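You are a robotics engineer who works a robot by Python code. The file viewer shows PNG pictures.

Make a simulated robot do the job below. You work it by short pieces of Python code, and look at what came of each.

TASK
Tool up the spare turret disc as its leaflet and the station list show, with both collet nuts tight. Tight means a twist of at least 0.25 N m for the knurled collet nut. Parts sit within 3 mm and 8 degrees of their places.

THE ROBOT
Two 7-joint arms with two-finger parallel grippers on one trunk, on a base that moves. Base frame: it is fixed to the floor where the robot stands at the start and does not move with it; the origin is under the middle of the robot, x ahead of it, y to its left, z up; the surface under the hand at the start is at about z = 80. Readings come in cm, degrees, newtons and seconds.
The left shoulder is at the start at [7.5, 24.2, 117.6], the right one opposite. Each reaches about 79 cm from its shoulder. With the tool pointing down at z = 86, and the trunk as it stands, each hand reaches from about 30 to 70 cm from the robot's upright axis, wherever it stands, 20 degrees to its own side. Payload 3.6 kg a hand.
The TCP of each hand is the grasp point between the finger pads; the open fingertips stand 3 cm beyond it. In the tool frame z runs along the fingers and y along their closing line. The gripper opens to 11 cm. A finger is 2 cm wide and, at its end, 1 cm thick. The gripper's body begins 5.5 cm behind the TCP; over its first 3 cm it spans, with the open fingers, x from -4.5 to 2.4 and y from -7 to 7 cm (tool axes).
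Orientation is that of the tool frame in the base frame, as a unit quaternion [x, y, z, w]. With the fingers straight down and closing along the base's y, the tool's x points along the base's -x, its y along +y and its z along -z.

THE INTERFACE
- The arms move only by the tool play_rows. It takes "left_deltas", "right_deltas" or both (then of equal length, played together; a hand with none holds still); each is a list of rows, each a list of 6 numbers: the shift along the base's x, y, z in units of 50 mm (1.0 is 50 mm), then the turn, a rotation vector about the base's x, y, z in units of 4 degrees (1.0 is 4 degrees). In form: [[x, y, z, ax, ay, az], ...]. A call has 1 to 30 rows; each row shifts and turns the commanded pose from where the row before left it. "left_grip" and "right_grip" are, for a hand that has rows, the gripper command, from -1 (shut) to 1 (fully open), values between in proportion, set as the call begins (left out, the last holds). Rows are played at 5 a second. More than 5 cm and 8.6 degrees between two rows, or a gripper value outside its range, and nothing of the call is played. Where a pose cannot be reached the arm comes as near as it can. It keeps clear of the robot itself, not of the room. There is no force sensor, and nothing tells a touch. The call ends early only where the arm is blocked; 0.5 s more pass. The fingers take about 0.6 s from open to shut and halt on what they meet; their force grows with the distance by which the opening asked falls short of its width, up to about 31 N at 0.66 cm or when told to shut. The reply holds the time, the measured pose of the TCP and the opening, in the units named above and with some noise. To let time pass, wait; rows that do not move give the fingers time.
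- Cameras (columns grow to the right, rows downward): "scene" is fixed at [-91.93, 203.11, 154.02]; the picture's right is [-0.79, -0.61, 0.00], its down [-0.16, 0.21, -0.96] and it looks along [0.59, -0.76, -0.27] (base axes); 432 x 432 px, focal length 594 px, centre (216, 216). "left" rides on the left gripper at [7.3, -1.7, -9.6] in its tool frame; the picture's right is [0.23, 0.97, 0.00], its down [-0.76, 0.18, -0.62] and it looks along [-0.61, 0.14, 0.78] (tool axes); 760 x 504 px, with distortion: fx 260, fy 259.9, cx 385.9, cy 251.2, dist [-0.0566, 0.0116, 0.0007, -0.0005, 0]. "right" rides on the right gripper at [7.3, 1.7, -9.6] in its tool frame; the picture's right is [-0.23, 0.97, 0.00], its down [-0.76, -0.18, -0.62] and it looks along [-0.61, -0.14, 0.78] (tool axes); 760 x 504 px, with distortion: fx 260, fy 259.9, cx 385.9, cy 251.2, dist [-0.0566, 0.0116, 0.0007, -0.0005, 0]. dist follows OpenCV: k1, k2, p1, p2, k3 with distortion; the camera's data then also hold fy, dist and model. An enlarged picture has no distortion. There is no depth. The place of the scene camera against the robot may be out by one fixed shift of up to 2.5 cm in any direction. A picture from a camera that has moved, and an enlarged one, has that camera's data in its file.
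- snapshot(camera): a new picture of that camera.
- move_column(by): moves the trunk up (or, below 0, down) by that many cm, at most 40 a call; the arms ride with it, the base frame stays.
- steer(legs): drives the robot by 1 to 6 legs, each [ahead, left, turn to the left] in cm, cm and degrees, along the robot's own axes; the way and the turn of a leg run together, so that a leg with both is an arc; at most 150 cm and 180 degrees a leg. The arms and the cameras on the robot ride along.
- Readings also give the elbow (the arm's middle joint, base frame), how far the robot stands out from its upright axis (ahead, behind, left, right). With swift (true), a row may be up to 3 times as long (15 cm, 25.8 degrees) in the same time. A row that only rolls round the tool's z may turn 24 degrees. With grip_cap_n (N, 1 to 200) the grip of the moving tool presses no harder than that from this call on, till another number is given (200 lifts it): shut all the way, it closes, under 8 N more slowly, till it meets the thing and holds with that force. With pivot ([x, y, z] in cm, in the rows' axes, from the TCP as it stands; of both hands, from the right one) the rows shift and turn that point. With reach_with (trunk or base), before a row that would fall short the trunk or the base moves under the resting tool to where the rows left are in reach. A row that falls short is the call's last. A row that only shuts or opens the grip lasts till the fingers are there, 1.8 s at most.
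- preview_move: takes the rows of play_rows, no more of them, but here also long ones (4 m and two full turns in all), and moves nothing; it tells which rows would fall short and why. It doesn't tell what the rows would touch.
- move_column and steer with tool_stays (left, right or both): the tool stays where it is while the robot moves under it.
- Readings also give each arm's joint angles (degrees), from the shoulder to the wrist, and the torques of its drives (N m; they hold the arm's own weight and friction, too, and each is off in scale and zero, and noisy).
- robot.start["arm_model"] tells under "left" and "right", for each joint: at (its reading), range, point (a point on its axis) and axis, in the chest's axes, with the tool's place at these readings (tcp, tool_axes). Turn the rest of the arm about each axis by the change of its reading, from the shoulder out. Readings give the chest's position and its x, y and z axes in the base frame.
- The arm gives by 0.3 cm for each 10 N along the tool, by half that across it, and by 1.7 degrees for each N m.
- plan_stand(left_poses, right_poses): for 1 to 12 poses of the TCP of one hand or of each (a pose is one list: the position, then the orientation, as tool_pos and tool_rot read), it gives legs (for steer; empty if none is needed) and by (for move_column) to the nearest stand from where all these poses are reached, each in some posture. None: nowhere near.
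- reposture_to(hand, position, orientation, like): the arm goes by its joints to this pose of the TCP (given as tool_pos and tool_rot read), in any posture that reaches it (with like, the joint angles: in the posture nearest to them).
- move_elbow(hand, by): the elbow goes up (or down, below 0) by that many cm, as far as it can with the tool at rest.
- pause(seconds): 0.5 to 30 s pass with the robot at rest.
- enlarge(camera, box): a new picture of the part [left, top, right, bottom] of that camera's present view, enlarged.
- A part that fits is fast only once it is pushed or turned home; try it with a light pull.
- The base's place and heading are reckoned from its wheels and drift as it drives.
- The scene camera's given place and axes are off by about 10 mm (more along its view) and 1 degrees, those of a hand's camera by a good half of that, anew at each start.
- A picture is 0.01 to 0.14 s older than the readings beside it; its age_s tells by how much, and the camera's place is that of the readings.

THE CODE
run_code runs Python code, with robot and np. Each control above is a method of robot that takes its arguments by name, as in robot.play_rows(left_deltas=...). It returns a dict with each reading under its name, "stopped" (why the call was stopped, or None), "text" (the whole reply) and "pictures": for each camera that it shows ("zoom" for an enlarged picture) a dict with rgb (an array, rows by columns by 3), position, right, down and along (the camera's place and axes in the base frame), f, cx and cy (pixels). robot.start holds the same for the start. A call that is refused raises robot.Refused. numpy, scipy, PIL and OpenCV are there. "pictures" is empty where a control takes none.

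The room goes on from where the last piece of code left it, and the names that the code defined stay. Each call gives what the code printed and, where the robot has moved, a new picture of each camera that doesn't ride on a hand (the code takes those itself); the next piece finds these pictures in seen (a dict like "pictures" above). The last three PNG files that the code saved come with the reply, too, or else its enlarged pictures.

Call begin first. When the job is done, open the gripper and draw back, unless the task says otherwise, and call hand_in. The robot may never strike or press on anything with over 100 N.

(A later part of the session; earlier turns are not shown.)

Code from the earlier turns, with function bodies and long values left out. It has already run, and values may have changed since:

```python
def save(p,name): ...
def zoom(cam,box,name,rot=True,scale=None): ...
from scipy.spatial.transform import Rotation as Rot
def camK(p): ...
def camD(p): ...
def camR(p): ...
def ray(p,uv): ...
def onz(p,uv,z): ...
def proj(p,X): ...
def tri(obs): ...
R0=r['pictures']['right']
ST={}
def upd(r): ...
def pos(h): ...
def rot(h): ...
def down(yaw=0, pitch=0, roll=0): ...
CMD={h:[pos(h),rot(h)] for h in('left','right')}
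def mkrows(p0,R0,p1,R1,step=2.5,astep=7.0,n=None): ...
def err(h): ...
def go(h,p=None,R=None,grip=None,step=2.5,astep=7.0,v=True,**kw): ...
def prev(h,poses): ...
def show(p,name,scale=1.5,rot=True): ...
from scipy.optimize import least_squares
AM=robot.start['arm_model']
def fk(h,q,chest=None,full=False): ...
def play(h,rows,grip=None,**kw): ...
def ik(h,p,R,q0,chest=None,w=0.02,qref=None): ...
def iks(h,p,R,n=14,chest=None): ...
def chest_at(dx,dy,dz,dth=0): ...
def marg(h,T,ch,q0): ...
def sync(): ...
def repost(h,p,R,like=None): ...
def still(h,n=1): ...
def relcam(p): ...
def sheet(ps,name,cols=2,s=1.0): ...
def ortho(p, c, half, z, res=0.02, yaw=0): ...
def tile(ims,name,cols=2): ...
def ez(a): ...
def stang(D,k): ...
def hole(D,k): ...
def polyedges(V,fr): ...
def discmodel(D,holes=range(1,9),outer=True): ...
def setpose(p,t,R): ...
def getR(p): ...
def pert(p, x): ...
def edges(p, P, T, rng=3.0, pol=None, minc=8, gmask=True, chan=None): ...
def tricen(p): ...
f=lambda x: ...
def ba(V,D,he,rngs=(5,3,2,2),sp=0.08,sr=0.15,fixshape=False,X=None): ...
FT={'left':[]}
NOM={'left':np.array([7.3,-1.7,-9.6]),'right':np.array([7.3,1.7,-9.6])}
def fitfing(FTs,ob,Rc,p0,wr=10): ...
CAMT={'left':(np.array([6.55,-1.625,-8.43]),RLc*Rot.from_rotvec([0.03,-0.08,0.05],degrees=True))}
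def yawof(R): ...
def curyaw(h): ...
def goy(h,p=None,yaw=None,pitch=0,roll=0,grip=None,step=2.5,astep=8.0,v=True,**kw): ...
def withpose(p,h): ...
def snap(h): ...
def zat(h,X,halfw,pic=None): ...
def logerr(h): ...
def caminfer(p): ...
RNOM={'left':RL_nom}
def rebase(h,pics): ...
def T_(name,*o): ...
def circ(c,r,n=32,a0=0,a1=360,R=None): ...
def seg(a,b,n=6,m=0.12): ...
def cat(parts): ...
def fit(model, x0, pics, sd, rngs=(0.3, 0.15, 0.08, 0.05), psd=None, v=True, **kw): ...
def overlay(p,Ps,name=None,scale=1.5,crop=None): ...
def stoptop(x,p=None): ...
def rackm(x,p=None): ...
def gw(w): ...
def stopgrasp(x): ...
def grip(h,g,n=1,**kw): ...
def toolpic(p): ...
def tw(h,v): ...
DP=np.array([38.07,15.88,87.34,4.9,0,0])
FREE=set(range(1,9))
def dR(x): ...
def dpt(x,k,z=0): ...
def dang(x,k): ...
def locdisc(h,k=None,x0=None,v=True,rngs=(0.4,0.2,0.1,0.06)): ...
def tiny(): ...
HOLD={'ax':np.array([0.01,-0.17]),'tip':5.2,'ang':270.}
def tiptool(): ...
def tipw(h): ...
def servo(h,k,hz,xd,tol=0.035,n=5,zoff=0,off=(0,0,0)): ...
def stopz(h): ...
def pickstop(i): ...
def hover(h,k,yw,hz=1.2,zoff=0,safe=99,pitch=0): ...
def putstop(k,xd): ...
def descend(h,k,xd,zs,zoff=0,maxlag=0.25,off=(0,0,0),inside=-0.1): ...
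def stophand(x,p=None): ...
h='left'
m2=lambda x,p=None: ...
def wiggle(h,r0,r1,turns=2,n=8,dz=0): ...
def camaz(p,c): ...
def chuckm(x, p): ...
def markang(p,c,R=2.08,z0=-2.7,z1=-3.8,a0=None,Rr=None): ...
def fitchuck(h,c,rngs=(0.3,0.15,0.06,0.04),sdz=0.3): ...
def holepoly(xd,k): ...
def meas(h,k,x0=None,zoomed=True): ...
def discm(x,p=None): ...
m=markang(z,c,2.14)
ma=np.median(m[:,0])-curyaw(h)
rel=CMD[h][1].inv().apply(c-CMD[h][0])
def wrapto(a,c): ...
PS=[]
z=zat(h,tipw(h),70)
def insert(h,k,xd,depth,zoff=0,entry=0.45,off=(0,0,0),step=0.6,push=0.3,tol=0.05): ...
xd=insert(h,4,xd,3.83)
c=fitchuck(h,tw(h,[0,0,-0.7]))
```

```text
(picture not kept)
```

```python
goy(h,CMD[h][0]+[0,0,0.2],v=False); grip(h,gw(5.4),n=2); goy(h,CMD[h][0]*[1,1,0]+[0,0,103],step=2); FREE.discard(4)
goy(h,[30,46,108],-60)
def marg2(h,T,ch,q0):
    out=[];rg=np.array(AM[h]['range'])
    for p,pt in T:
        q,e,m,pts=ik(h,p,down(0,pt),q0,ch); out.append(round(np.min(np.minimum(q-rg[:,0],rg[:,1]-q)[:6])) if e<0.1 else -99)
    return out
RT=[([56.3,-31,87],0),([56.3,-31,87],-15),([63.7,-21.3,87],0),([63.7,-21.3,87],-15),([62.5,-7.3,86],0),([62.5,-7.3,86],-15),([34.5,-8.7,84],0),([34.8,0.2,87],0),([28.8,15,95],0),([45,10,96],0),([47.2,16.7,104],0),([37.2,25,95],0),([37.2,25,105],0),([37.2,25,105],-15)]
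for c in[(0,0,0,0),(-1,5,0,5),(-1,8,0,5),(-1,5,0,12),(-2,8,0,12),(-1,12,0,5)]:
    print('R',c,marg2('right',RT,chest_at(*c),[100,0,-95,80,-95,90,-100]))
sc=seen['scene']; zoom('scene',[200,195,290,260],'a.png',rot=False,scale=2); 
```

```text
grip 5.38 err [-0.04 -0.05 -0.02]
left at [ 45.16  10.01 102.93] yaw -220.1 err [ 0.13  0.03 -0.07] [ 0.14 -0.29 -0.1 ] w 5.38 q [  85   22  -78   83  119 -119 -120] t 210.3
left at [ 30.18  46.26 108.18] yaw -60.0 err [0.18 0.26 0.18] [-0.04  0.16 -0.  ] w 5.38 q [ 101   88  -90  111  131 -116    3] t 214.9
R (0, 0, 0, 0) [32, 31, -99, 32, 23, 32, 22, 30, 5, 15, -99, -99, -99, -99]
R (-1, 5, 0, 5) [-99, 34, -99, 33, 36, 31, 15, 21, 18, 31, 18, 4, 5, 4]
R (-1, 8, 0, 5) [-99, 34, -99, 33, 36, 31, 13, 18, 23, 36, 24, 10, 11, 9]
R (-1, 5, 0, 12) [-99, 41, -99, 34, 35, 32, 9, 15, 25, 38, 29, 13, 14, 12]
R (-2, 8, 0, 12) [-99, 42, -99, 34, 36, 32, 9, 13, 23, 38, 34, 19, 20, 18]
R (-1, 12, 0, 5) [-99, -99, -99, 34, 35, 31, 12, 14, 20, 37, 31, 17, 18, 16]
at 215 s; pictures: scene, a.png
```

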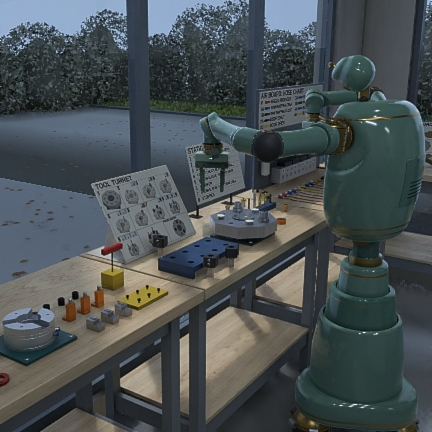

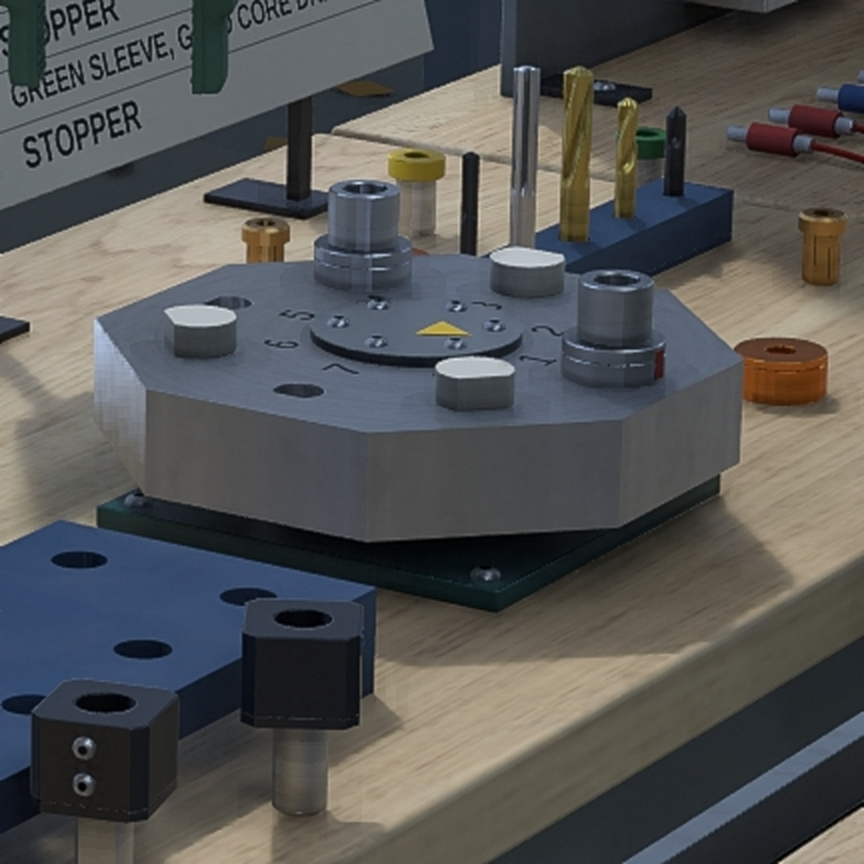

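```python
goy('left',[28,46,114],v=False)
r=upd(robot.steer(legs=[[5.5,5,0],[0,0,5]])); print(r['stopped'],ST['robot x, y, heading'],[t for t in r['text'].split('\n') if t.split(':')[0] not in r])
r=upd(robot.move_column(by=-5)); print(r['stopped'],ST['chest position'],ST['trunk travel left (down, up)']); sync(); print(pos('left'),pos('right'),curyaw('left'),curyaw('right'),ST['right_joint angles'])
for q,m,pts in iks('right',[38,12,100],down(0),n=10): print('  ',q.round(0),round(m),'elbow',pts[3])
for q,m,pts in iks('right',[60,-8,88],down(0),n=10): print('  ',q.round(0),round(m),'elbow',pts[3])
```

```text
None [-1.98, 4.71, 4.9] []
None [3.05, 5.31, 120.28] [-31.7, 44.6]
[ 29.17  54.1  109.17] [ 39.15 -16.67 107.24] -55.127743451027804 5.272742743921654 [112.8, 60.6, -94.6, 125.8, -116.4, 113.2, -152.2]
   [ 111.    5. -106.   99. -105.   88. -111.] 28 elbow [ 37.657 -16.01  126.322]
   [  94.   19. -111.   57. -104.   82. -162.] 10 elbow [ 37.813 -23.786 116.844]
   [ 60. -21.  30.  57. 100. 125. 130.] 2 elbow [ 31.23   -6.62  104.105]
   [  61.  -22.   33.   57.    3. -123.   35.] 1 elbow [ 31.221  -6.043 104.543]
at 219 s; pictures: scene
```

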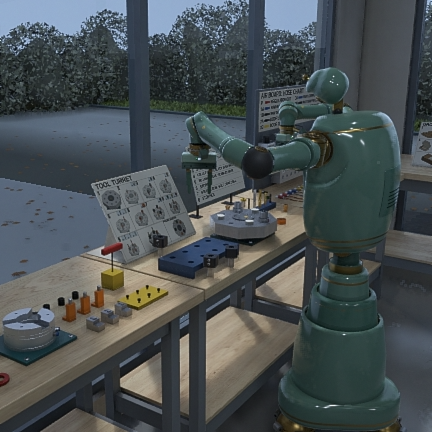

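```python
h='right'
RR_nom=down(0).inv()*getR(R0); RNOM['right']=RR_nom; print(RR_nom.as_matrix().T)
CAMT['right']=(NOM['right'].copy(),RR_nom)
VR=[]
for p,y,pt in(([37,14,104],0,0),([36,15,101],0,25),([38,15,101],-45,10),([38,15,101],-90,10),([38,15,101],-135,10),([38,15,102],-180,0),([38,15,102],-225,0),([34,8,104],-30,-15)):
    goy(h,p,y,pt,grip=1); play(h,[[0]*6]); VR.append(snap(h))
goy(h,[37,14,104],0,0)
FT['right']=[]
for g in(1,0,-0.6):
    play(h,[[0]*6]*4,grip=g); w=ST[h+'_width']; print(w)
    z=dict(robot.enlarge(camera=h,box=[232,150,532,330] if g==1 else ([302,160,472,270] if g==0 else [332,165,442,238]))['pictures']['zoom']); z['w']=w
    FT[h].append(z)
for z,n in zip(FT[h],'abc'): show(z,n+'.png',1.5,rot=False)
```

```text
[[-0.226  0.974  0.002]
 [-0.763 -0.176 -0.622]
 [-0.606 -0.142  0.783]]
right at [ 36.76  13.78 104.06] yaw 0.0 err [-0.24 -0.22  0.06] [-0.46  0.11 -0.34] w 10.98 q [ 105    4  -90   97 -118  109 -116] t 222.4
right at [ 35.91  15.02 100.74] yaw 0.0 err [-0.09  0.02 -0.26] [-0.05  0.29 -0.22] w 10.98 q [  96    1  -90   80 -104  113 -132] t 224.7
right at [ 37.96  15.07 100.97] yaw -45.0 err [-0.04  0.07 -0.03] [ 0.1   0.17 -0.61] w 10.98 q [  94    6  -84   93 -121  106  -76] t 226.6
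right at [ 37.84  14.98 100.86] yaw -90.0 err [-0.16 -0.02 -0.14] [-0.01  0.26 -0.14] w 10.98 q [  88    7  -79  100 -135  112  -30] t 228.5
right at [ 37.95  14.96 100.88] yaw -135.0 err [-0.05 -0.04 -0.12] [ 0.26 -0.07 -0.25] w 10.98 q [  89    5  -81  103 -144  115   17] t 230.4
right at [ 37.9   14.98 101.94] yaw -180.0 err [-0.1  -0.02 -0.06] [-0.11  0.11 -0.46] w 10.98 q [  91    1  -80   93 -140  125   53] t 232.3
right at [ 37.95  15.1  101.86] yaw -225.0 err [-0.05  0.1  -0.14] [ 0.09  0.21 -0.13] w 10.98 q [  91    1  -79   93 -141  126   97] t 234.3
right at [ 33.81   7.98 103.97] yaw -30.0 err [-0.19 -0.02 -0.03] [-0.01  0.02 -0.04] w 10.98 q [ 118    6 -101  116 -117  103  -70] t 240.0
right at [ 36.98  14.09 103.86] yaw 0.0 err [-0.02  0.09 -0.14] [-0.23  0.11 -0.  ] w 10.98 q [ 114    3  -99   96 -104   97 -113] t 241.7
10.98
5.53
2.23
at 245 s; pictures: scene, a.png, b.png, c.png
```

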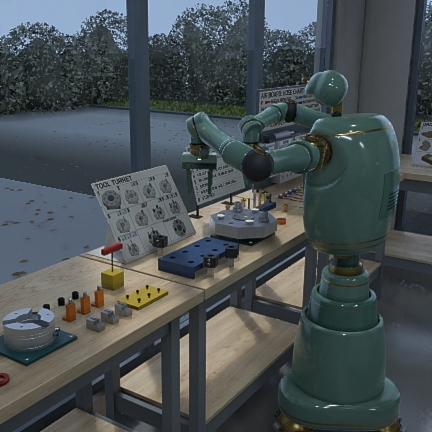

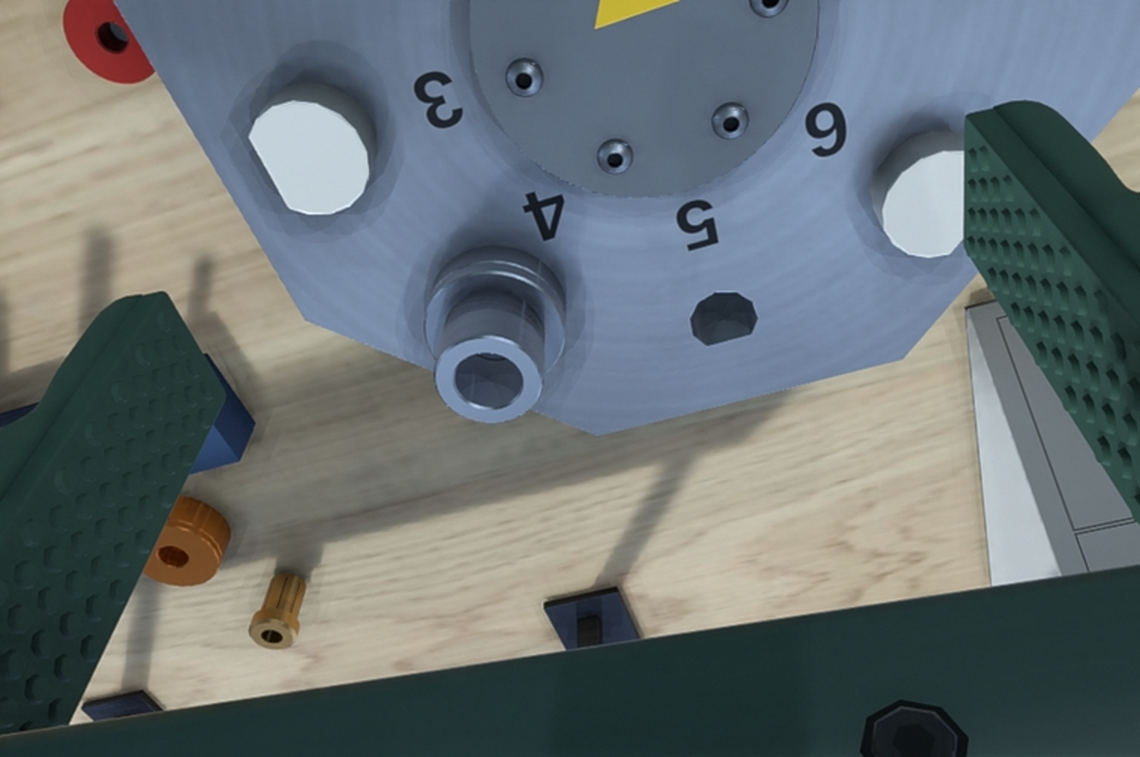

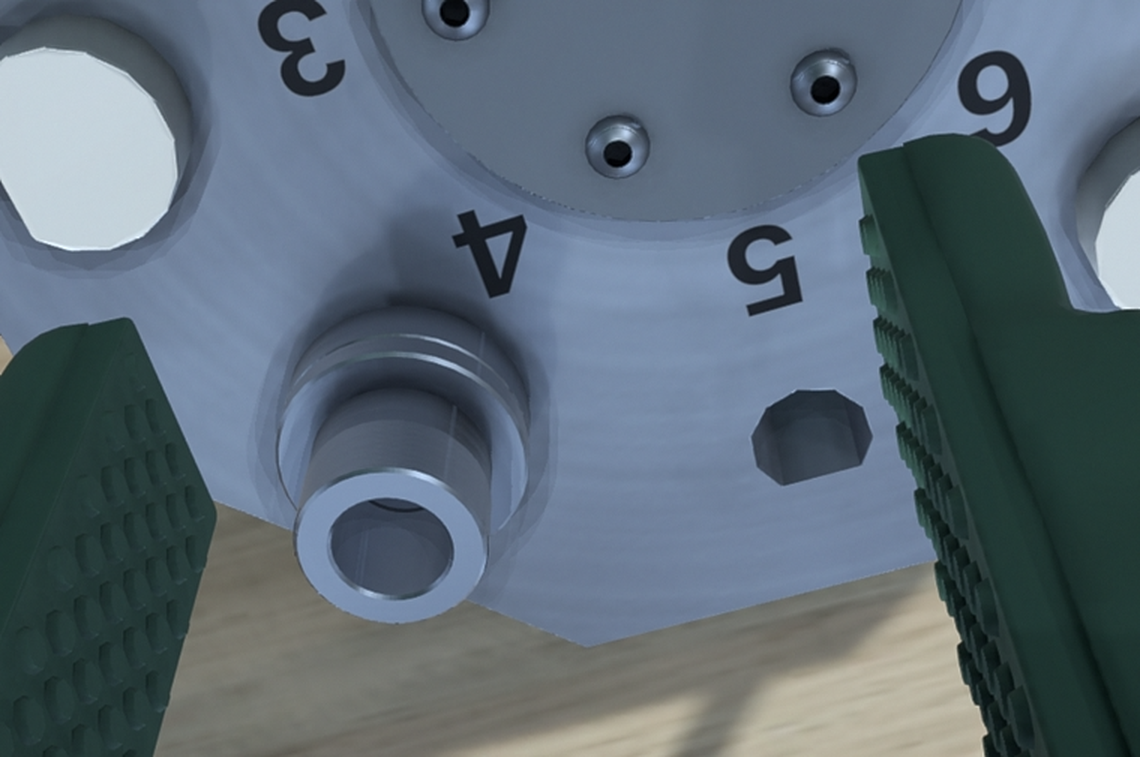

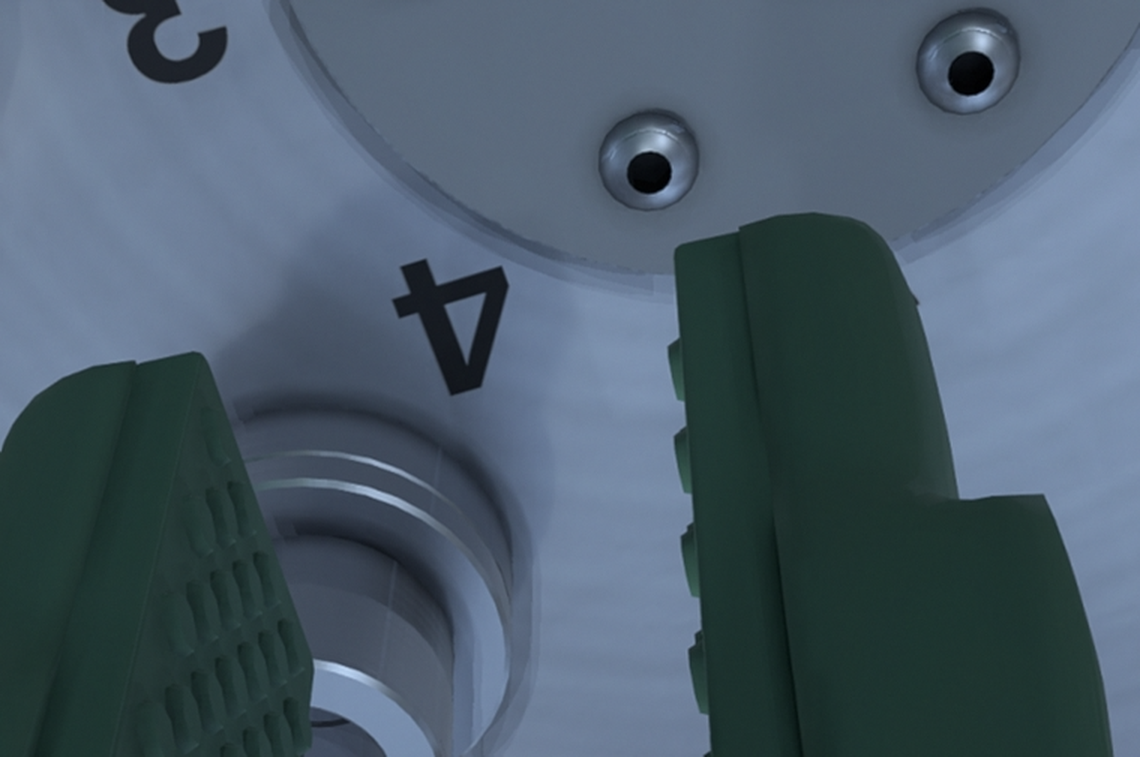

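```python
obr=[(0,-1,1,164,291),(0,-1,-1,225,397),(0,1,1,965,114),(0,1,-1,964,249),(1,-1,1,130,316),(1,-1,-1,217,518),(1,1,1,858,156),(2,-1,1,203,350),(2,-1,-1,314,668),(2,1,1,674,246)]
obr=[(a,b,c_,(u+.5)*2/1.5-.5,(v+.5)*2/1.5-.5) for a,b,c_,u,v in obr]
xf=fitfing(FT[h],obr,RR_nom,NOM[h],0.5)
CAMT[h]=(xf[:3],RR_nom*Rot.from_rotvec(xf[3:6],degrees=True))
rebase(h,VR)
tc=[tricen(p) for p in VR]; X,e=tri(list(zip(VR,tc))); print(X,np.round(e,1))
DPr=DP.copy(); DPr[:3]+=X-np.array([36.837,15.763,88.062-0.3]); print(DPr)
def trim(x): return np.array(x[:3])+[-1.235,-0.115,0.42]
XD=[]
for p,t_ in zip(VR,tc):
    x0=DPr.copy(); x0[:2]+=(onz(p,t_,trim(x0)[2])-trim(x0))[:2]
    XD.append(fit(discm,x0,[p],[1,1,1,2,2,2],rngs=(0.6,0.4,0.2,0.12)))
tile([overlay(p,[discm(x)[0]],scale=0.66) for p,x in zip(VR,XD)],'a.png',3)
```

```text
[ 6.376  1.873 -8.999  0.516  0.031  0.261  0.965  0.07 ] [-0.011 -0.223  0.161 -0.329 -0.077  0.176 -0.079 -0.834 -0.313  0.19  -0.358 -1.235 -0.06  -0.096  0.108 -0.099  0.316  1.184  0.058  0.085  0.258  0.016
  0.131]
rebase [-0.106 -0.103 -0.146  0.062 -0.01   0.158] sd [0.075 0.116 0.084 0.156 0.195 0.148]
[36.773 15.599 87.401] [2.9 1.3 1.7 0.9 0.3 1.3 1.3 1.4]
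[38.006 15.716 86.979  4.9    0.     0.   ]
fit [38.032 15.957 87.127  4.833  0.447  0.742] sd [0.006 0.008 0.013 0.043 0.114 0.107] rms 0.38 n [(152, 186)]
fit [37.894 15.662 87.297  4.596  0.424  0.44 ] sd [0.008 0.009 0.017 0.051 0.138 0.16 ] rms 0.35 n [(106, 186)]
fit [37.938 15.679 87.238  4.889  0.669  0.329] sd [0.006 0.006 0.01  0.038 0.094 0.095] rms 0.39 n [(162, 186)]
fit [38.019 15.712 87.214  4.559  0.942 -0.467] sd [0.006 0.006 0.011 0.038 0.092 0.096] rms 0.43 n [(164, 186)]
fit [38.161 15.71  87.284  4.541  0.199 -0.7  ] sd [0.006 0.007 0.01  0.038 0.092 0.105] rms 0.38 n [(160, 186)]
fit [38.237 15.679 87.18   4.894 -0.08  -0.896] sd [0.007 0.007 0.012 0.041 0.1   0.112] rms 0.45 n [(148, 186)]
fit [38.134 15.492 87.232  4.586 -0.804 -0.613] sd [0.006 0.006 0.011 0.039 0.102 0.093] rms 0.37 n [(158, 186)]
fit [38.035 15.687 87.221  4.733  0.645  0.927] sd [0.01  0.01  0.023 0.068 0.121 0.153] rms 0.39 n [(110, 186)]
at 245 s; pictures: a.png
```

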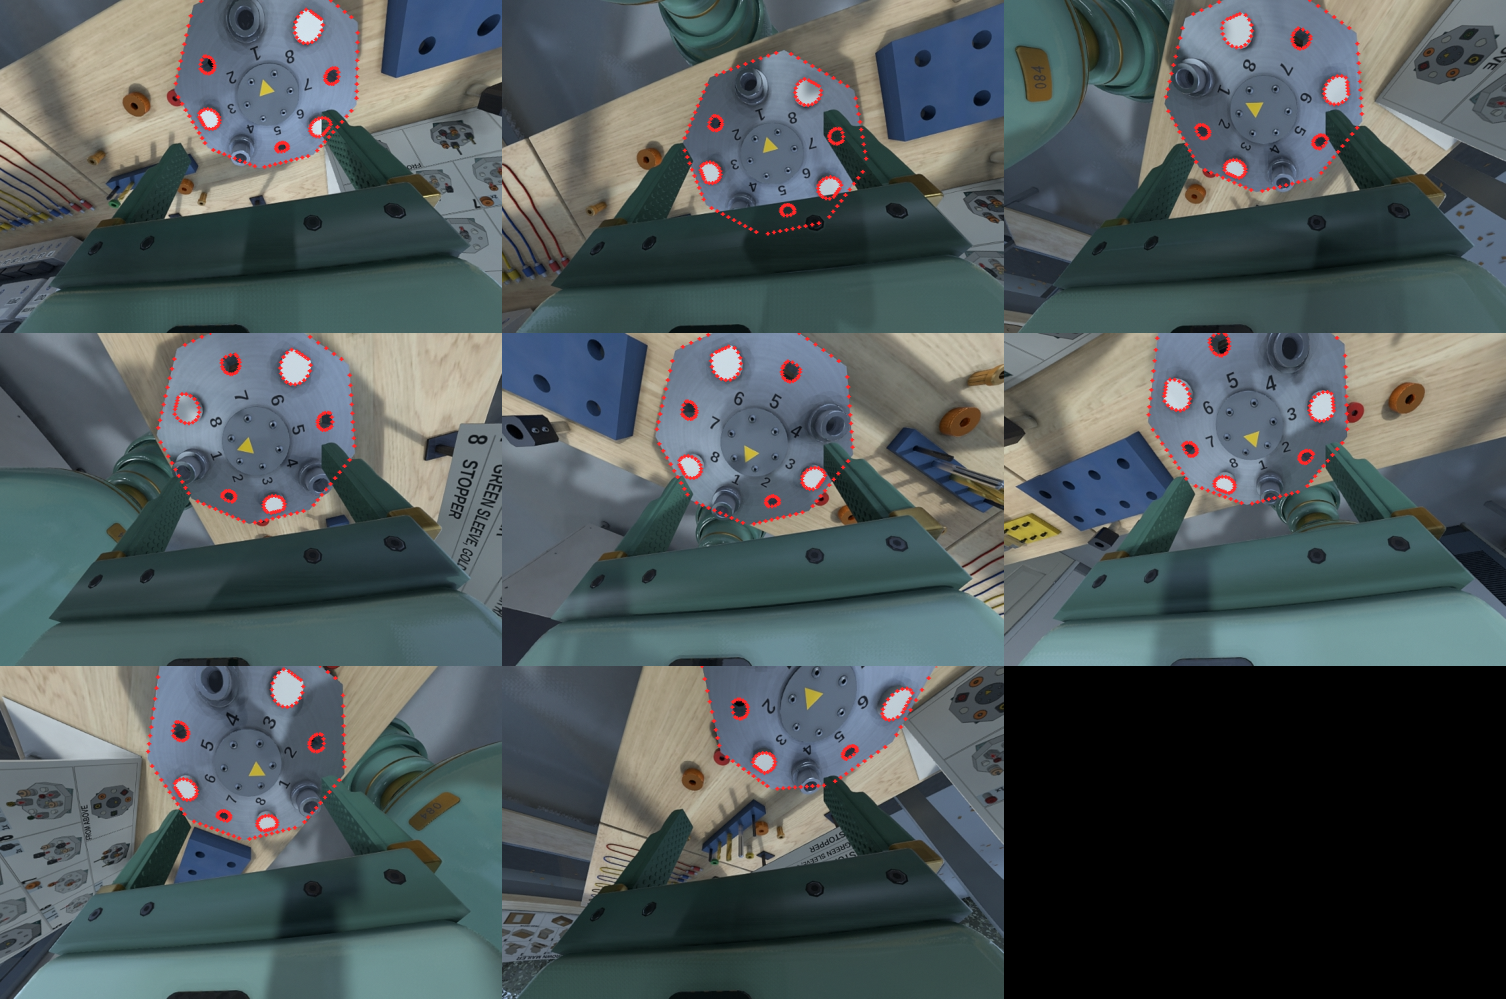

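```python
def f(v):
    Rc=CAMT[h][1]*Rot.from_rotvec(v[3:6],degrees=True); tcam=v[:3]; Dd=np.r_[v[6:10],0,0]; res=[]
    for p,x in zip(VR,XD):
        Rdc=dR(x).inv()*getR(p); tdc=dR(x).inv().apply(p['position']-x[:3])
        Rw=dR(Dd)*Rdc; tw_=dR(Dd).apply(tdc)+Dd[:3]
        res+=[(Rw*(p['tR']*Rc).inv()).as_rotvec(degrees=True)/0.15,(tw_-p['tp']-p['tR'].apply(tcam))/0.1]
    return np.concatenate(res)
s=least_squares(f,np.r_[CAMT[h][0],0,0,0,38,15.7,87.2,4.7]); print(s.x,np.sqrt(np.mean(s.fun**2)),np.sqrt(np.diag(np.linalg.inv(s.jac.T@s.jac))))
Rc=CAMT[h][1]*Rot.from_rotvec(s.x[3:6],degrees=True)
xf=fitfing(FT[h],obr,Rc,NOM[h],8)
CAMT[h]=(xf[:3],Rc*Rot.from_rotvec(xf[3:6],degrees=True))
VR=[setpose(p,p['tp']+p['tR'].apply(CAMT[h][0]),p['tR']*CAMT[h][1]) for p in VR]
XD=[fit(discm,np.r_[x[:4],0,0],[p],[1,1,1,2,2,2],rngs=(0.6,0.4,0.2,0.12),v=False) for p,x in zip(VR,XD)]; print(np.array(XD)); DP=np.r_[np.mean(XD,0)[:4],0,0]
SR=[]
for p,y,pt in(([40,-12,102],0,10),([52,-14,104],0,0),([48,-18,103],-70,0)):
    goy(h,p,y,pt,grip=1); play(h,[[0]*6]); SR.append(snap(h))
sheet(SR,'a.png')
```

```text
[ 6.644  2.012 -9.614 -0.843 -0.404  0.448 38.068 15.625 87.939  4.134] 0.8937785787661792 [0.04  0.047 0.195 0.053 0.154 0.225 0.038 0.037 0.195 0.267]
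[ 6.53   1.958 -8.904  0.027  0.187 -0.307  0.97   0.073] [ 0.34   0.263  1.269 -0.402  0.427 -0.483  0.397 -1.389 -0.667  0.833  0.508 -1.385 -0.155 -0.521 -0.98   0.58   0.91   0.862 -0.44  -0.019  0.216  1.496
 -2.457]
[[38.225 15.887 87.136  4.59   0.176 -0.03 ]
 [38.042 15.59  87.339  4.491  0.074 -0.329]
 [38.    15.535 87.238  4.695 -0.096  0.003]
 [37.963 15.568 87.213  4.366  0.17  -0.157]
 [38.021 15.65  87.285  4.348 -0.127  0.065]
 [38.084 15.733 87.183  4.647  0.191 -0.126]
 [38.065 15.64  87.241  4.34  -0.068 -0.258]
 [38.215 15.535 87.179  4.424  0.09   0.361]]
right at [ 39.99 -11.84 101.96] yaw 0.0 err [-0.01  0.16 -0.04] [ 0.23 -0.02 -0.02] w 10.98 q [ 117   48 -110  117 -102  100 -141] t 247.9
right at [ 52.14 -14.12 104.09] yaw 0.0 err [ 0.14 -0.12  0.09] [ 0.11  0.23 -0.11] w 10.98 q [ 118   42 -111   94 -105   98 -157] t 249.7
right at [ 47.86 -17.87 103.21] yaw -70.0 err [-0.14  0.13  0.21] [-0.04 -0.25 -0.05] w 10.98 q [ 116   53 -107  107 -113  102  -85] t 252.1
at 252 s; pictures: scene, a.png
```

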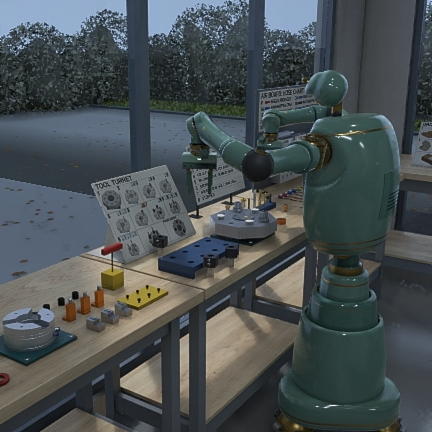

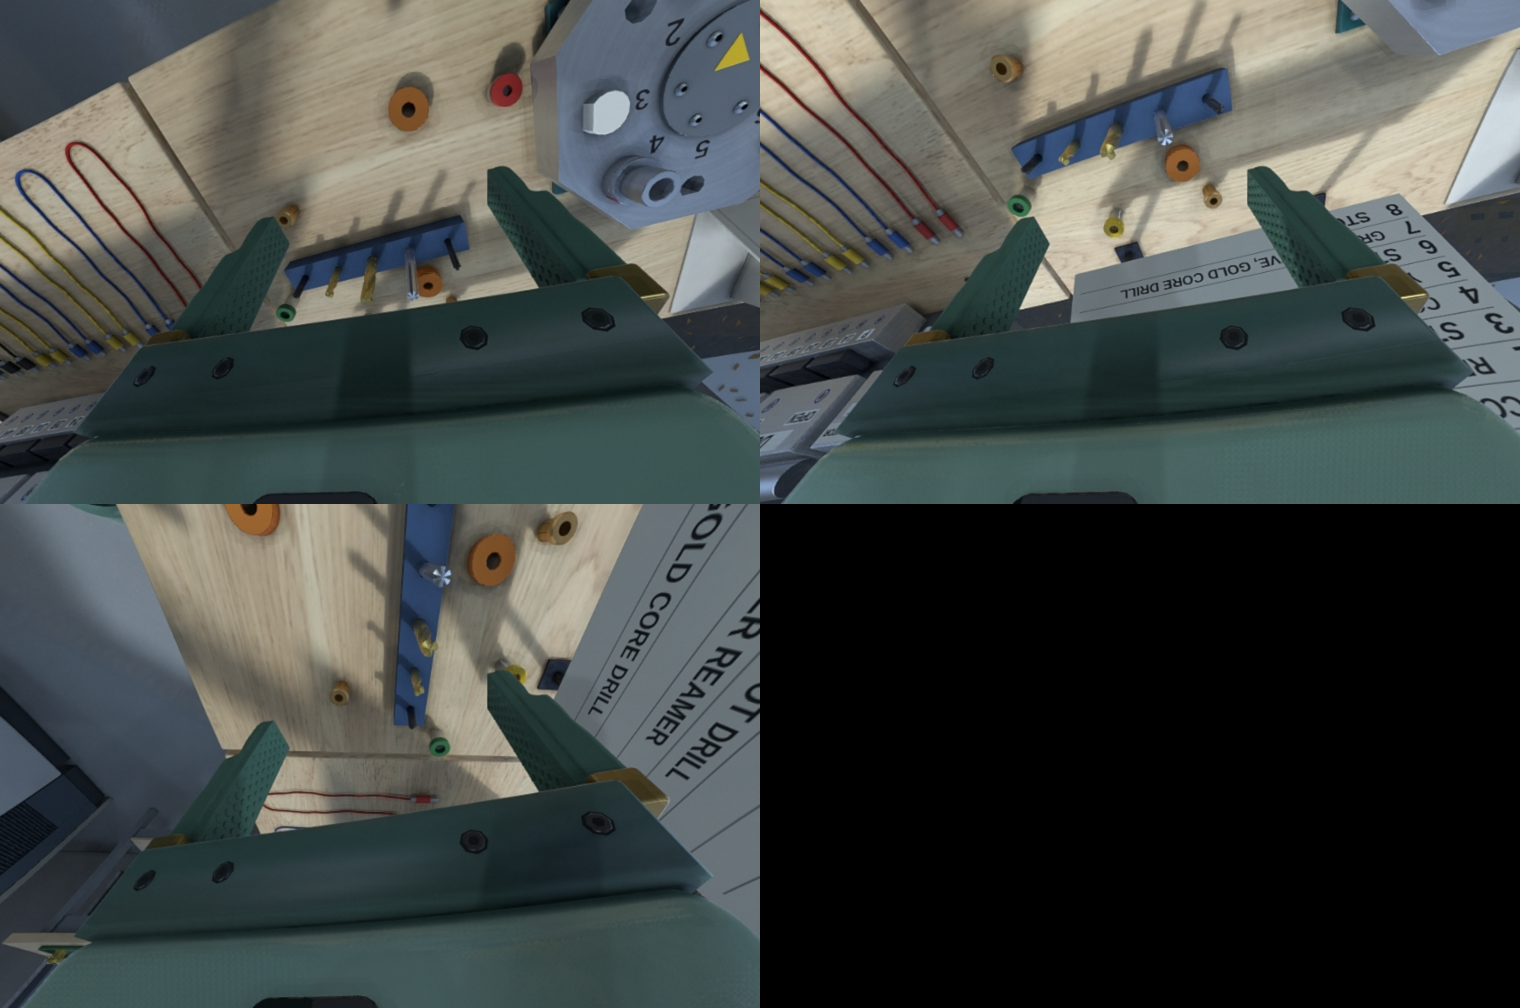

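```python
S=SR; PT={}
PT['colB']=T_('colB',(0,(285,218)),(1,(241,68)),(2,(339,193)))
PT['colA']=T_('colA',(1,(454,201)),(2,(564,24)))
PT['nutA']=T_('nutA',(0,(428,285)),(1,(422,166)),(2,(493,56)))
PT['nutB']=T_('nutB',(0,(408,109)),(2,(252,5)))
PT['green']=T_('green',(0,(285,313)),(1,(259,206)),(2,(440,244)))
PT['yellow']=T_('yellow',(1,(353,228)),(2,(516,171)))
PT['reamer']=T_('reamer',(0,(413,296)),(1,(406,138)),(2,(442,72)))
PT['core']=T_('core',(0,(367,298)),(1,(348,151)),(2,(429,143)))
PT['stub']=T_('stub',(0,(330,295)),(1,(306,159)),(2,(418,187)))
PT['spot']=T_('spot',(0,(296,295)),(1,(268,170)),(2,(412,222)))
PT['tap']=T_('tap',(0,(458,268)),(1,(459,108)))
T_('rack c',(0,(285,267)),(1,(251,151)),(2,(394,221)))
T_('list corner',(1,(316,273)),(2,(557,209)))
R0c=setpose(R0,np.array([44.36,2.85,117.87])+down(0).apply(CAMT[h][0]),down(0)*CAMT[h][1])
print('list corner L',tri([(R0c,(466,217)),(SR[1],(640,194))]))
print('8',tri([(R0c,(455,225)),(SR[1],(636,210))]),'3',tri([(R0c,(466,294)),(SR[1],(682,323))]))
zoom('scene',[240,185,280,215],'a.png',rot=False,scale=2);
z=zat(h,[52,-20,88],90); show(z,'b.png',1.5,rot=False)
```

```text
colB [ 43.472 -26.045  82.726] [0.3 0.9 0.3]
colA [61.357 -7.673 85.572] [0.4 0.7]
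nutA [ 57.829 -10.461  81.658] [0.2 0.2 0.5]
nutB [35.317 -9.059 80.908] [0.8 1.2]
green [ 57.476 -31.971  83.27 ] [0.9 0.7 0.4]
yellow [ 67.552 -22.889  76.674] [0.9 1. ]
reamer [ 51.387 -11.933  91.613] [0.6 1.2 0.7]
core [ 51.696 -16.905  90.319] [0.3 0.8 0.7]
stub [ 51.906 -21.555  88.425] [0.8 1.7 0.8]
spot [ 52.43  -26.747  86.515] [1.2 2.3 0.7]
tap [50.707 -7.056 89.106] [0.3 0.3]
rack c [ 51.059 -30.243  81.077] [1.1 1.6 1.1]
list corner [ 34.611  -4.091 126.771] [8.3 9.9]
list corner L (array([64.422, 13.061, 87.066]), [0.7002610684880436, 1.1014556657610022])
8 (array([64.103, 10.596, 89.75 ]), [0.7958240673307001, 1.287084772645001]) 3 (array([70.332,  9.841, 99.584]), [0.1314734761394401, 0.22615808629006068])
at 252 s; pictures: a.png, b.png
```

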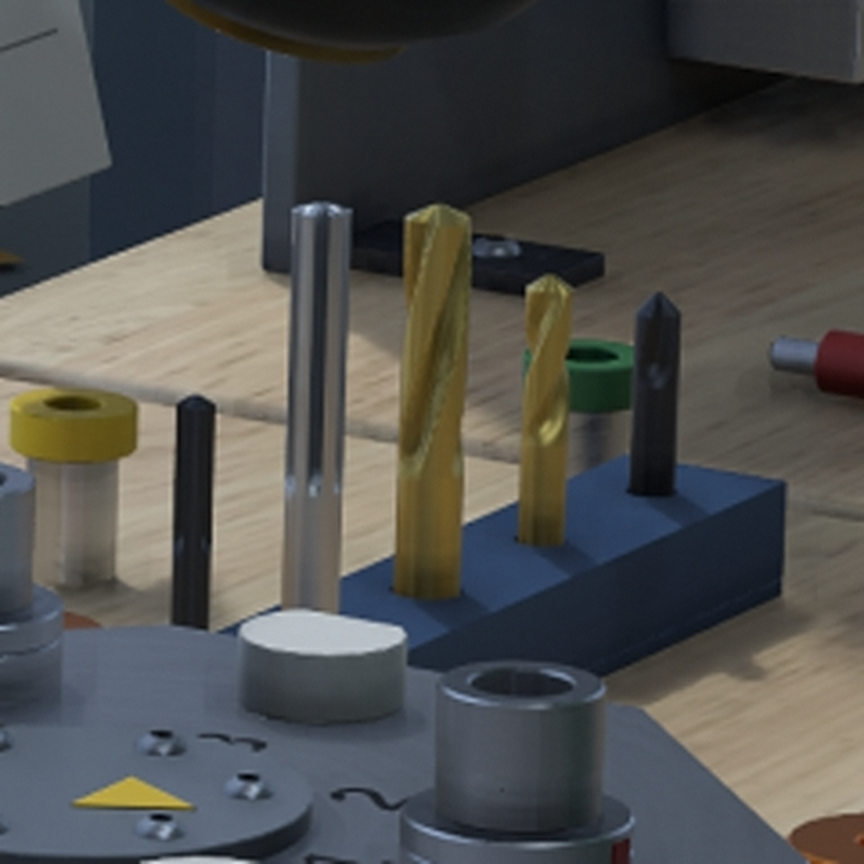

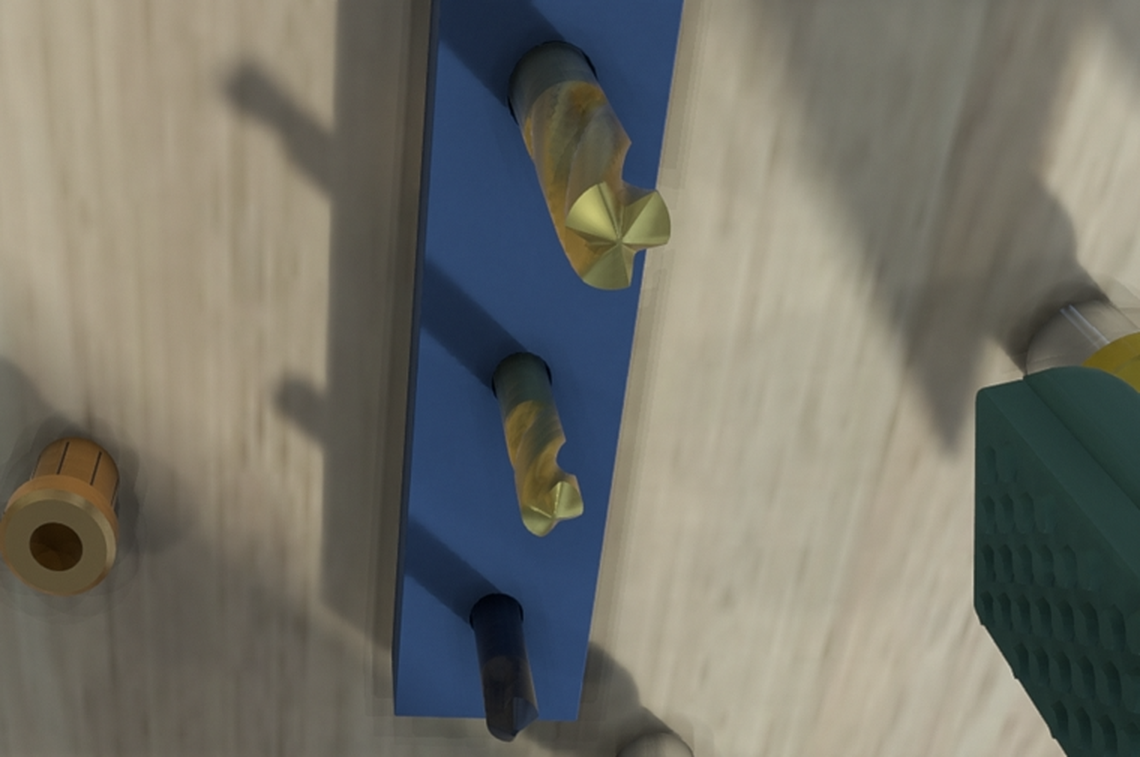

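```python
c=np.array([43.2,-25.8,83.1]); CP=[]
for p,y in(([42,-24,96],-100),([43.2,-25.8,93],-20),([43.2,-25.8,89],-20)):
    goy(h,p,y,grip=gw(4.0)); play(h,[[0]*6]); CP.append(zat(h,c-[0,0,1],63))
sheet(CP,'a.png')
zoom('scene',[270,197,292,219],'b.png',rot=False,scale=1.2);
```

```text
right at [ 41.86 -23.96  96.  ] yaw -100.0 err [-0.14  0.04 -0.  ] [ 0.22 -0.26  0.02] w 4.07 q [ 107   70 -108  120 -121   95  -54] t 253.9
right at [ 43.32 -25.66  92.96] yaw -20.0 err [ 0.12  0.14 -0.04] [ 0.17  0.32 -0.15] w 4.07 q [ 110   68 -118  114 -118   86 -134] t 256.5
right at [ 43.47 -25.61  88.89] yaw -20.0 err [ 0.27  0.19 -0.11] [ 0.06  0.34 -0.28] w 4.07 q [ 104   65 -119  111 -119   80 -131] t 257.5
at 258 s; pictures: scene, a.png, b.png
```

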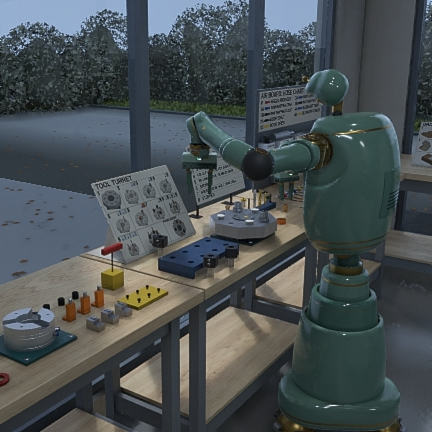

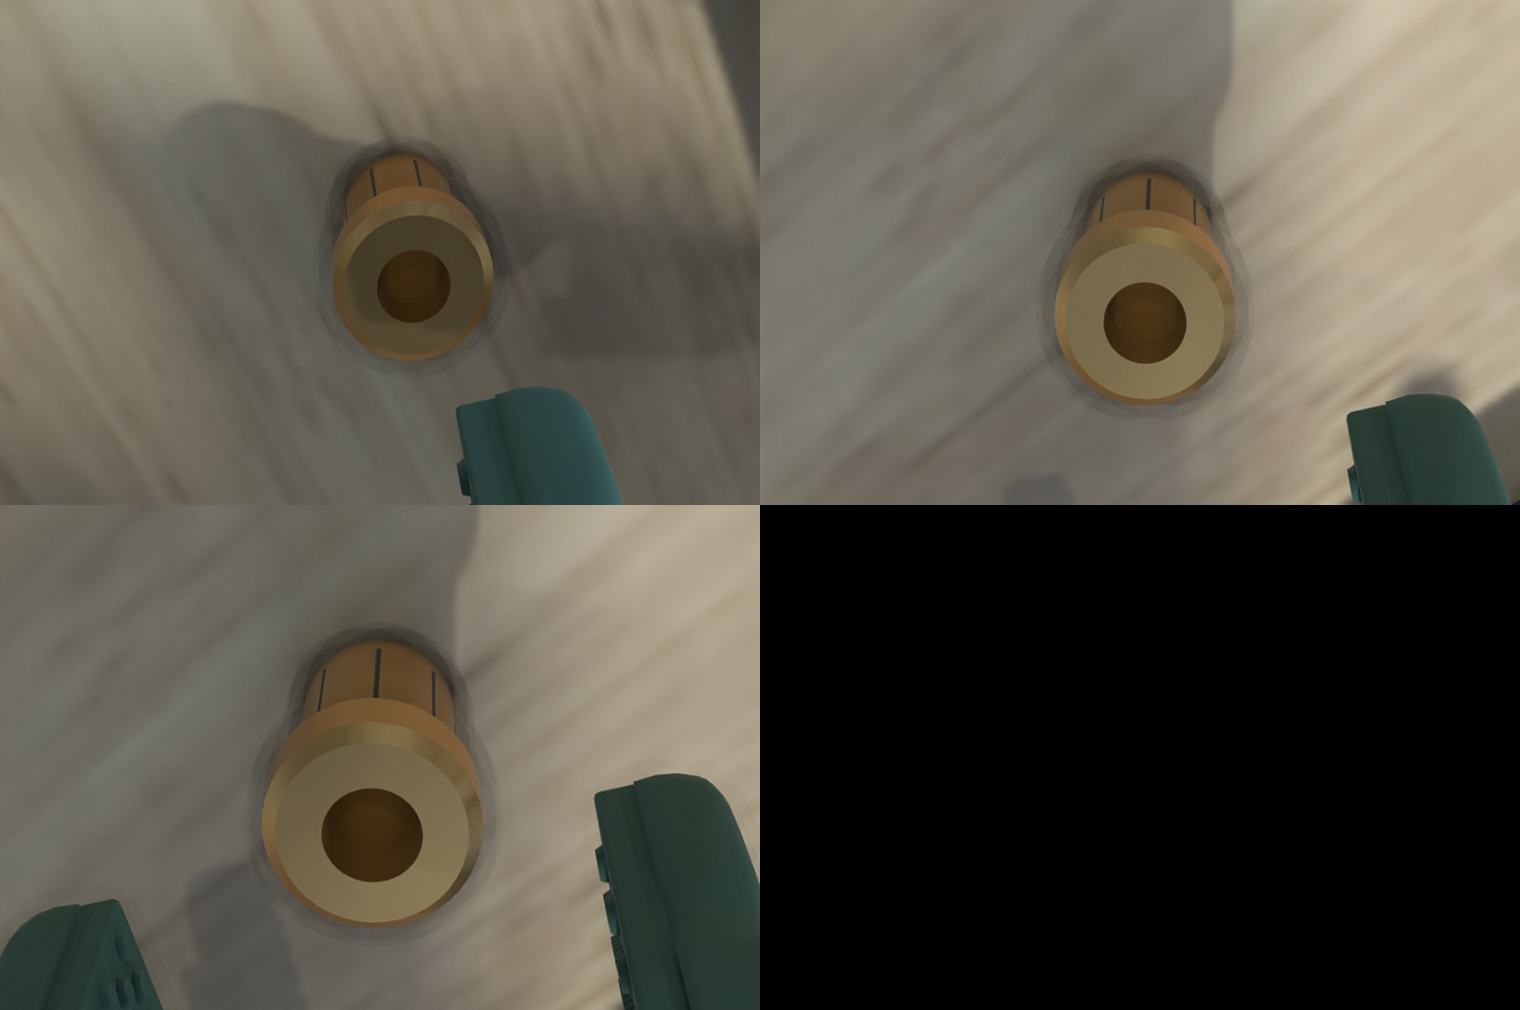

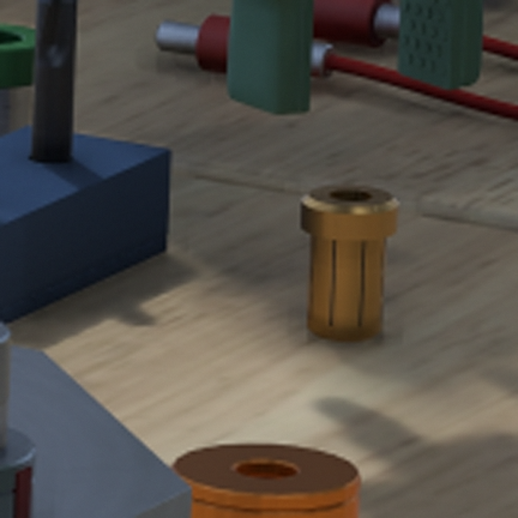

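```python
def colm(x,p):
    # x,y,ztop,Rbore,Rhead,hhead,Rbody,L
    c=np.array(x[:3]); a=camaz(p,c)
    return cat([circ(c,x[3],20)+(-1,),circ(c-[0,0,0.15],x[4],8,a+95,a+150)+(-1,),circ(c-[0,0,0.15],x[4],8,a-150,a-95)+(-1,),
                circ(c-[0,0,x[5]],x[4],3,a+58,a+75)+(-1,),circ(c-[0,0,x[5]],x[4],3,a-75,a-58)+(-1,),
                circ(c-[0,0,x[7]],x[6],9,a-55,a+55)+(-1,)])
X,e=tri([(CP[0],(414,286)),(CP[1],(385,322)),(CP[2],(372,330))]); print(X,e)
xc=fit(colm,np.r_[X,0.53,1.15,0.72,0.89,3.2],CP,[1,1,1,.2,.2,.05,.01,.3],psd=(0.08,0.12),rngs=(0.2,0.12,0.08,0.04,0.03),chan=(-0.3,0,1.3)); print(fit.X)
CC=[pert(p,x) for p,x in zip(CP,fit.X)]
tile([overlay(p,[colm(xc,p)[0]],scale=1)[:,150:610] for p in CC],'a.png',3)
```

```text
[ 43.594 -26.145  82.816] [1.8721790021835019, 6.626156567666729, 7.662736585581498]
fit [ 43.527 -26.088  83.076   0.529   1.161   0.715   0.895   3.334] sd [0.058 0.07  0.165 0.005 0.01  0.029 0.008 0.056] rms 0.52 n [(44, 51), (48, 51), (48, 51)]
[[-0.041  0.044  0.022 -0.066  0.015  0.033]
 [-0.024 -0.02  -0.085  0.031 -0.069 -0.045]
 [ 0.078  0.039  0.114  0.031  0.004 -0.028]]
at 258 s; pictures: a.png
```

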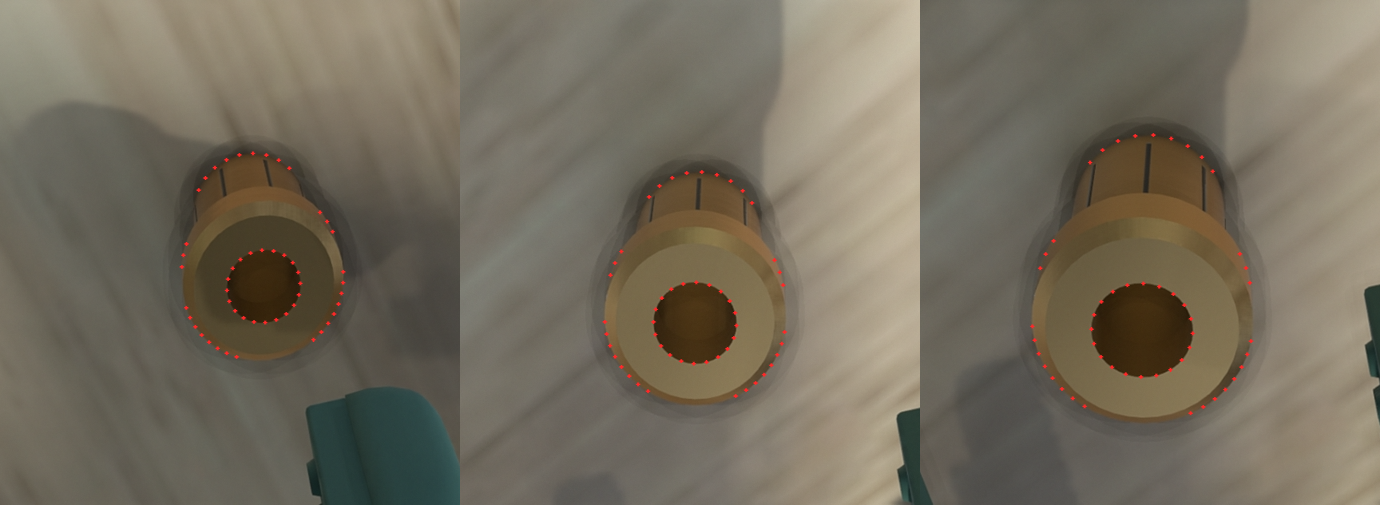

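```python
COL=xc[3:].copy(); BL=(-0.3,0,1.3)
def fitcol(h,c,rngs=(0.25,0.12,0.06,0.03),sdz=0.15):
    z=zat(h,np.array(c)-[0,0,1],70); x=fit(colm,np.r_[c,COL],[z],[1,1,sdz,0,0,0,0,0],rngs=rngs,v=False,chan=BL); fitcol.z=z
    print(' collet',x[:3],'rel',CMD[h][1].inv().apply(x[:3]-CMD[h][0]),'n',fit.obs[0][2].sum()); return x[:3]
def approach(h,fitf,c,rel,heights=(1.5,),tol=0.07,n=4):
    # bring point c to tool coordinates rel
    for dz in heights:
        go(h,c+[0,0,dz]-CMD[h][1].apply(rel),step=1.2,v=False); c=fitf(h,c)
    for i in range(n):
        go(h,c-CMD[h][1].apply(rel),step=1.0,v=False); c=fitf(h,c); e=CMD[h][1].inv().apply(c-CMD[h][0])-rel
        if abs(e[1])<tol and abs(e[0])<0.15 and abs(e[2])<0.08: break
    assert np.linalg.norm(e)<0.2,e
    return c
c=fitcol(h,xc[:3])
c=approach(h,fitcol,c,np.array([0,0,2.38]))
grip(h,gw(2.8),n=2); grip(h,-1,grip_cap_n=5); grip(h,-1,n=2,grip_cap_n=25)
c=fitcol(h,c)
goy(h,CMD[h][0]+[0,0,2],step=1,v=False); goy(h,CMD[h][0]*[1,1,0]+[-2,0,101]); c=fitcol(h,tw(h,[0,0,2.38])); z=fitcol.z
overlay(z,[colm(np.r_[c,COL],z)[0]],'a.png',1)
sc=seen['scene']; u,v=proj(sc,c); zoom('scene',[int(u)-14,int(v)-16,int(u)+14,int(v)+12],'b.png',rot=False,scale=1.0);
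```

```text
collet [ 43.409 -26.1    83.143] rel [-0.299 -0.21   5.857] n 49
 collet [ 43.381 -26.019  83.082] rel [0.054 0.066 3.941] n 49
 collet [ 43.462 -26.014  83.079] rel [-0.075  0.032  2.382] n 47
grip 2.85 err [ 0.15  0.17 -0.1 ]
grip 2.18 err [ 0.15  0.13 -0.04]
grip 2.17 err [ 0.16  0.13 -0.04]
 collet [ 43.416 -26.064  83.043] rel [-0.049 -0.03   2.419] n 38
right at [ 41.34 -25.85 101.29] yaw -20.0 err [-0.04  0.17  0.29] [ 0.25  0.07 -0.04] w 2.16 q [ 120   73 -113  120 -117  102 -141] t 264.3
 collet [ 41.444 -26.086  98.531] rel [-0.082 -0.042  2.469] n 42
at 264 s; pictures: scene, a.png, b.png
```

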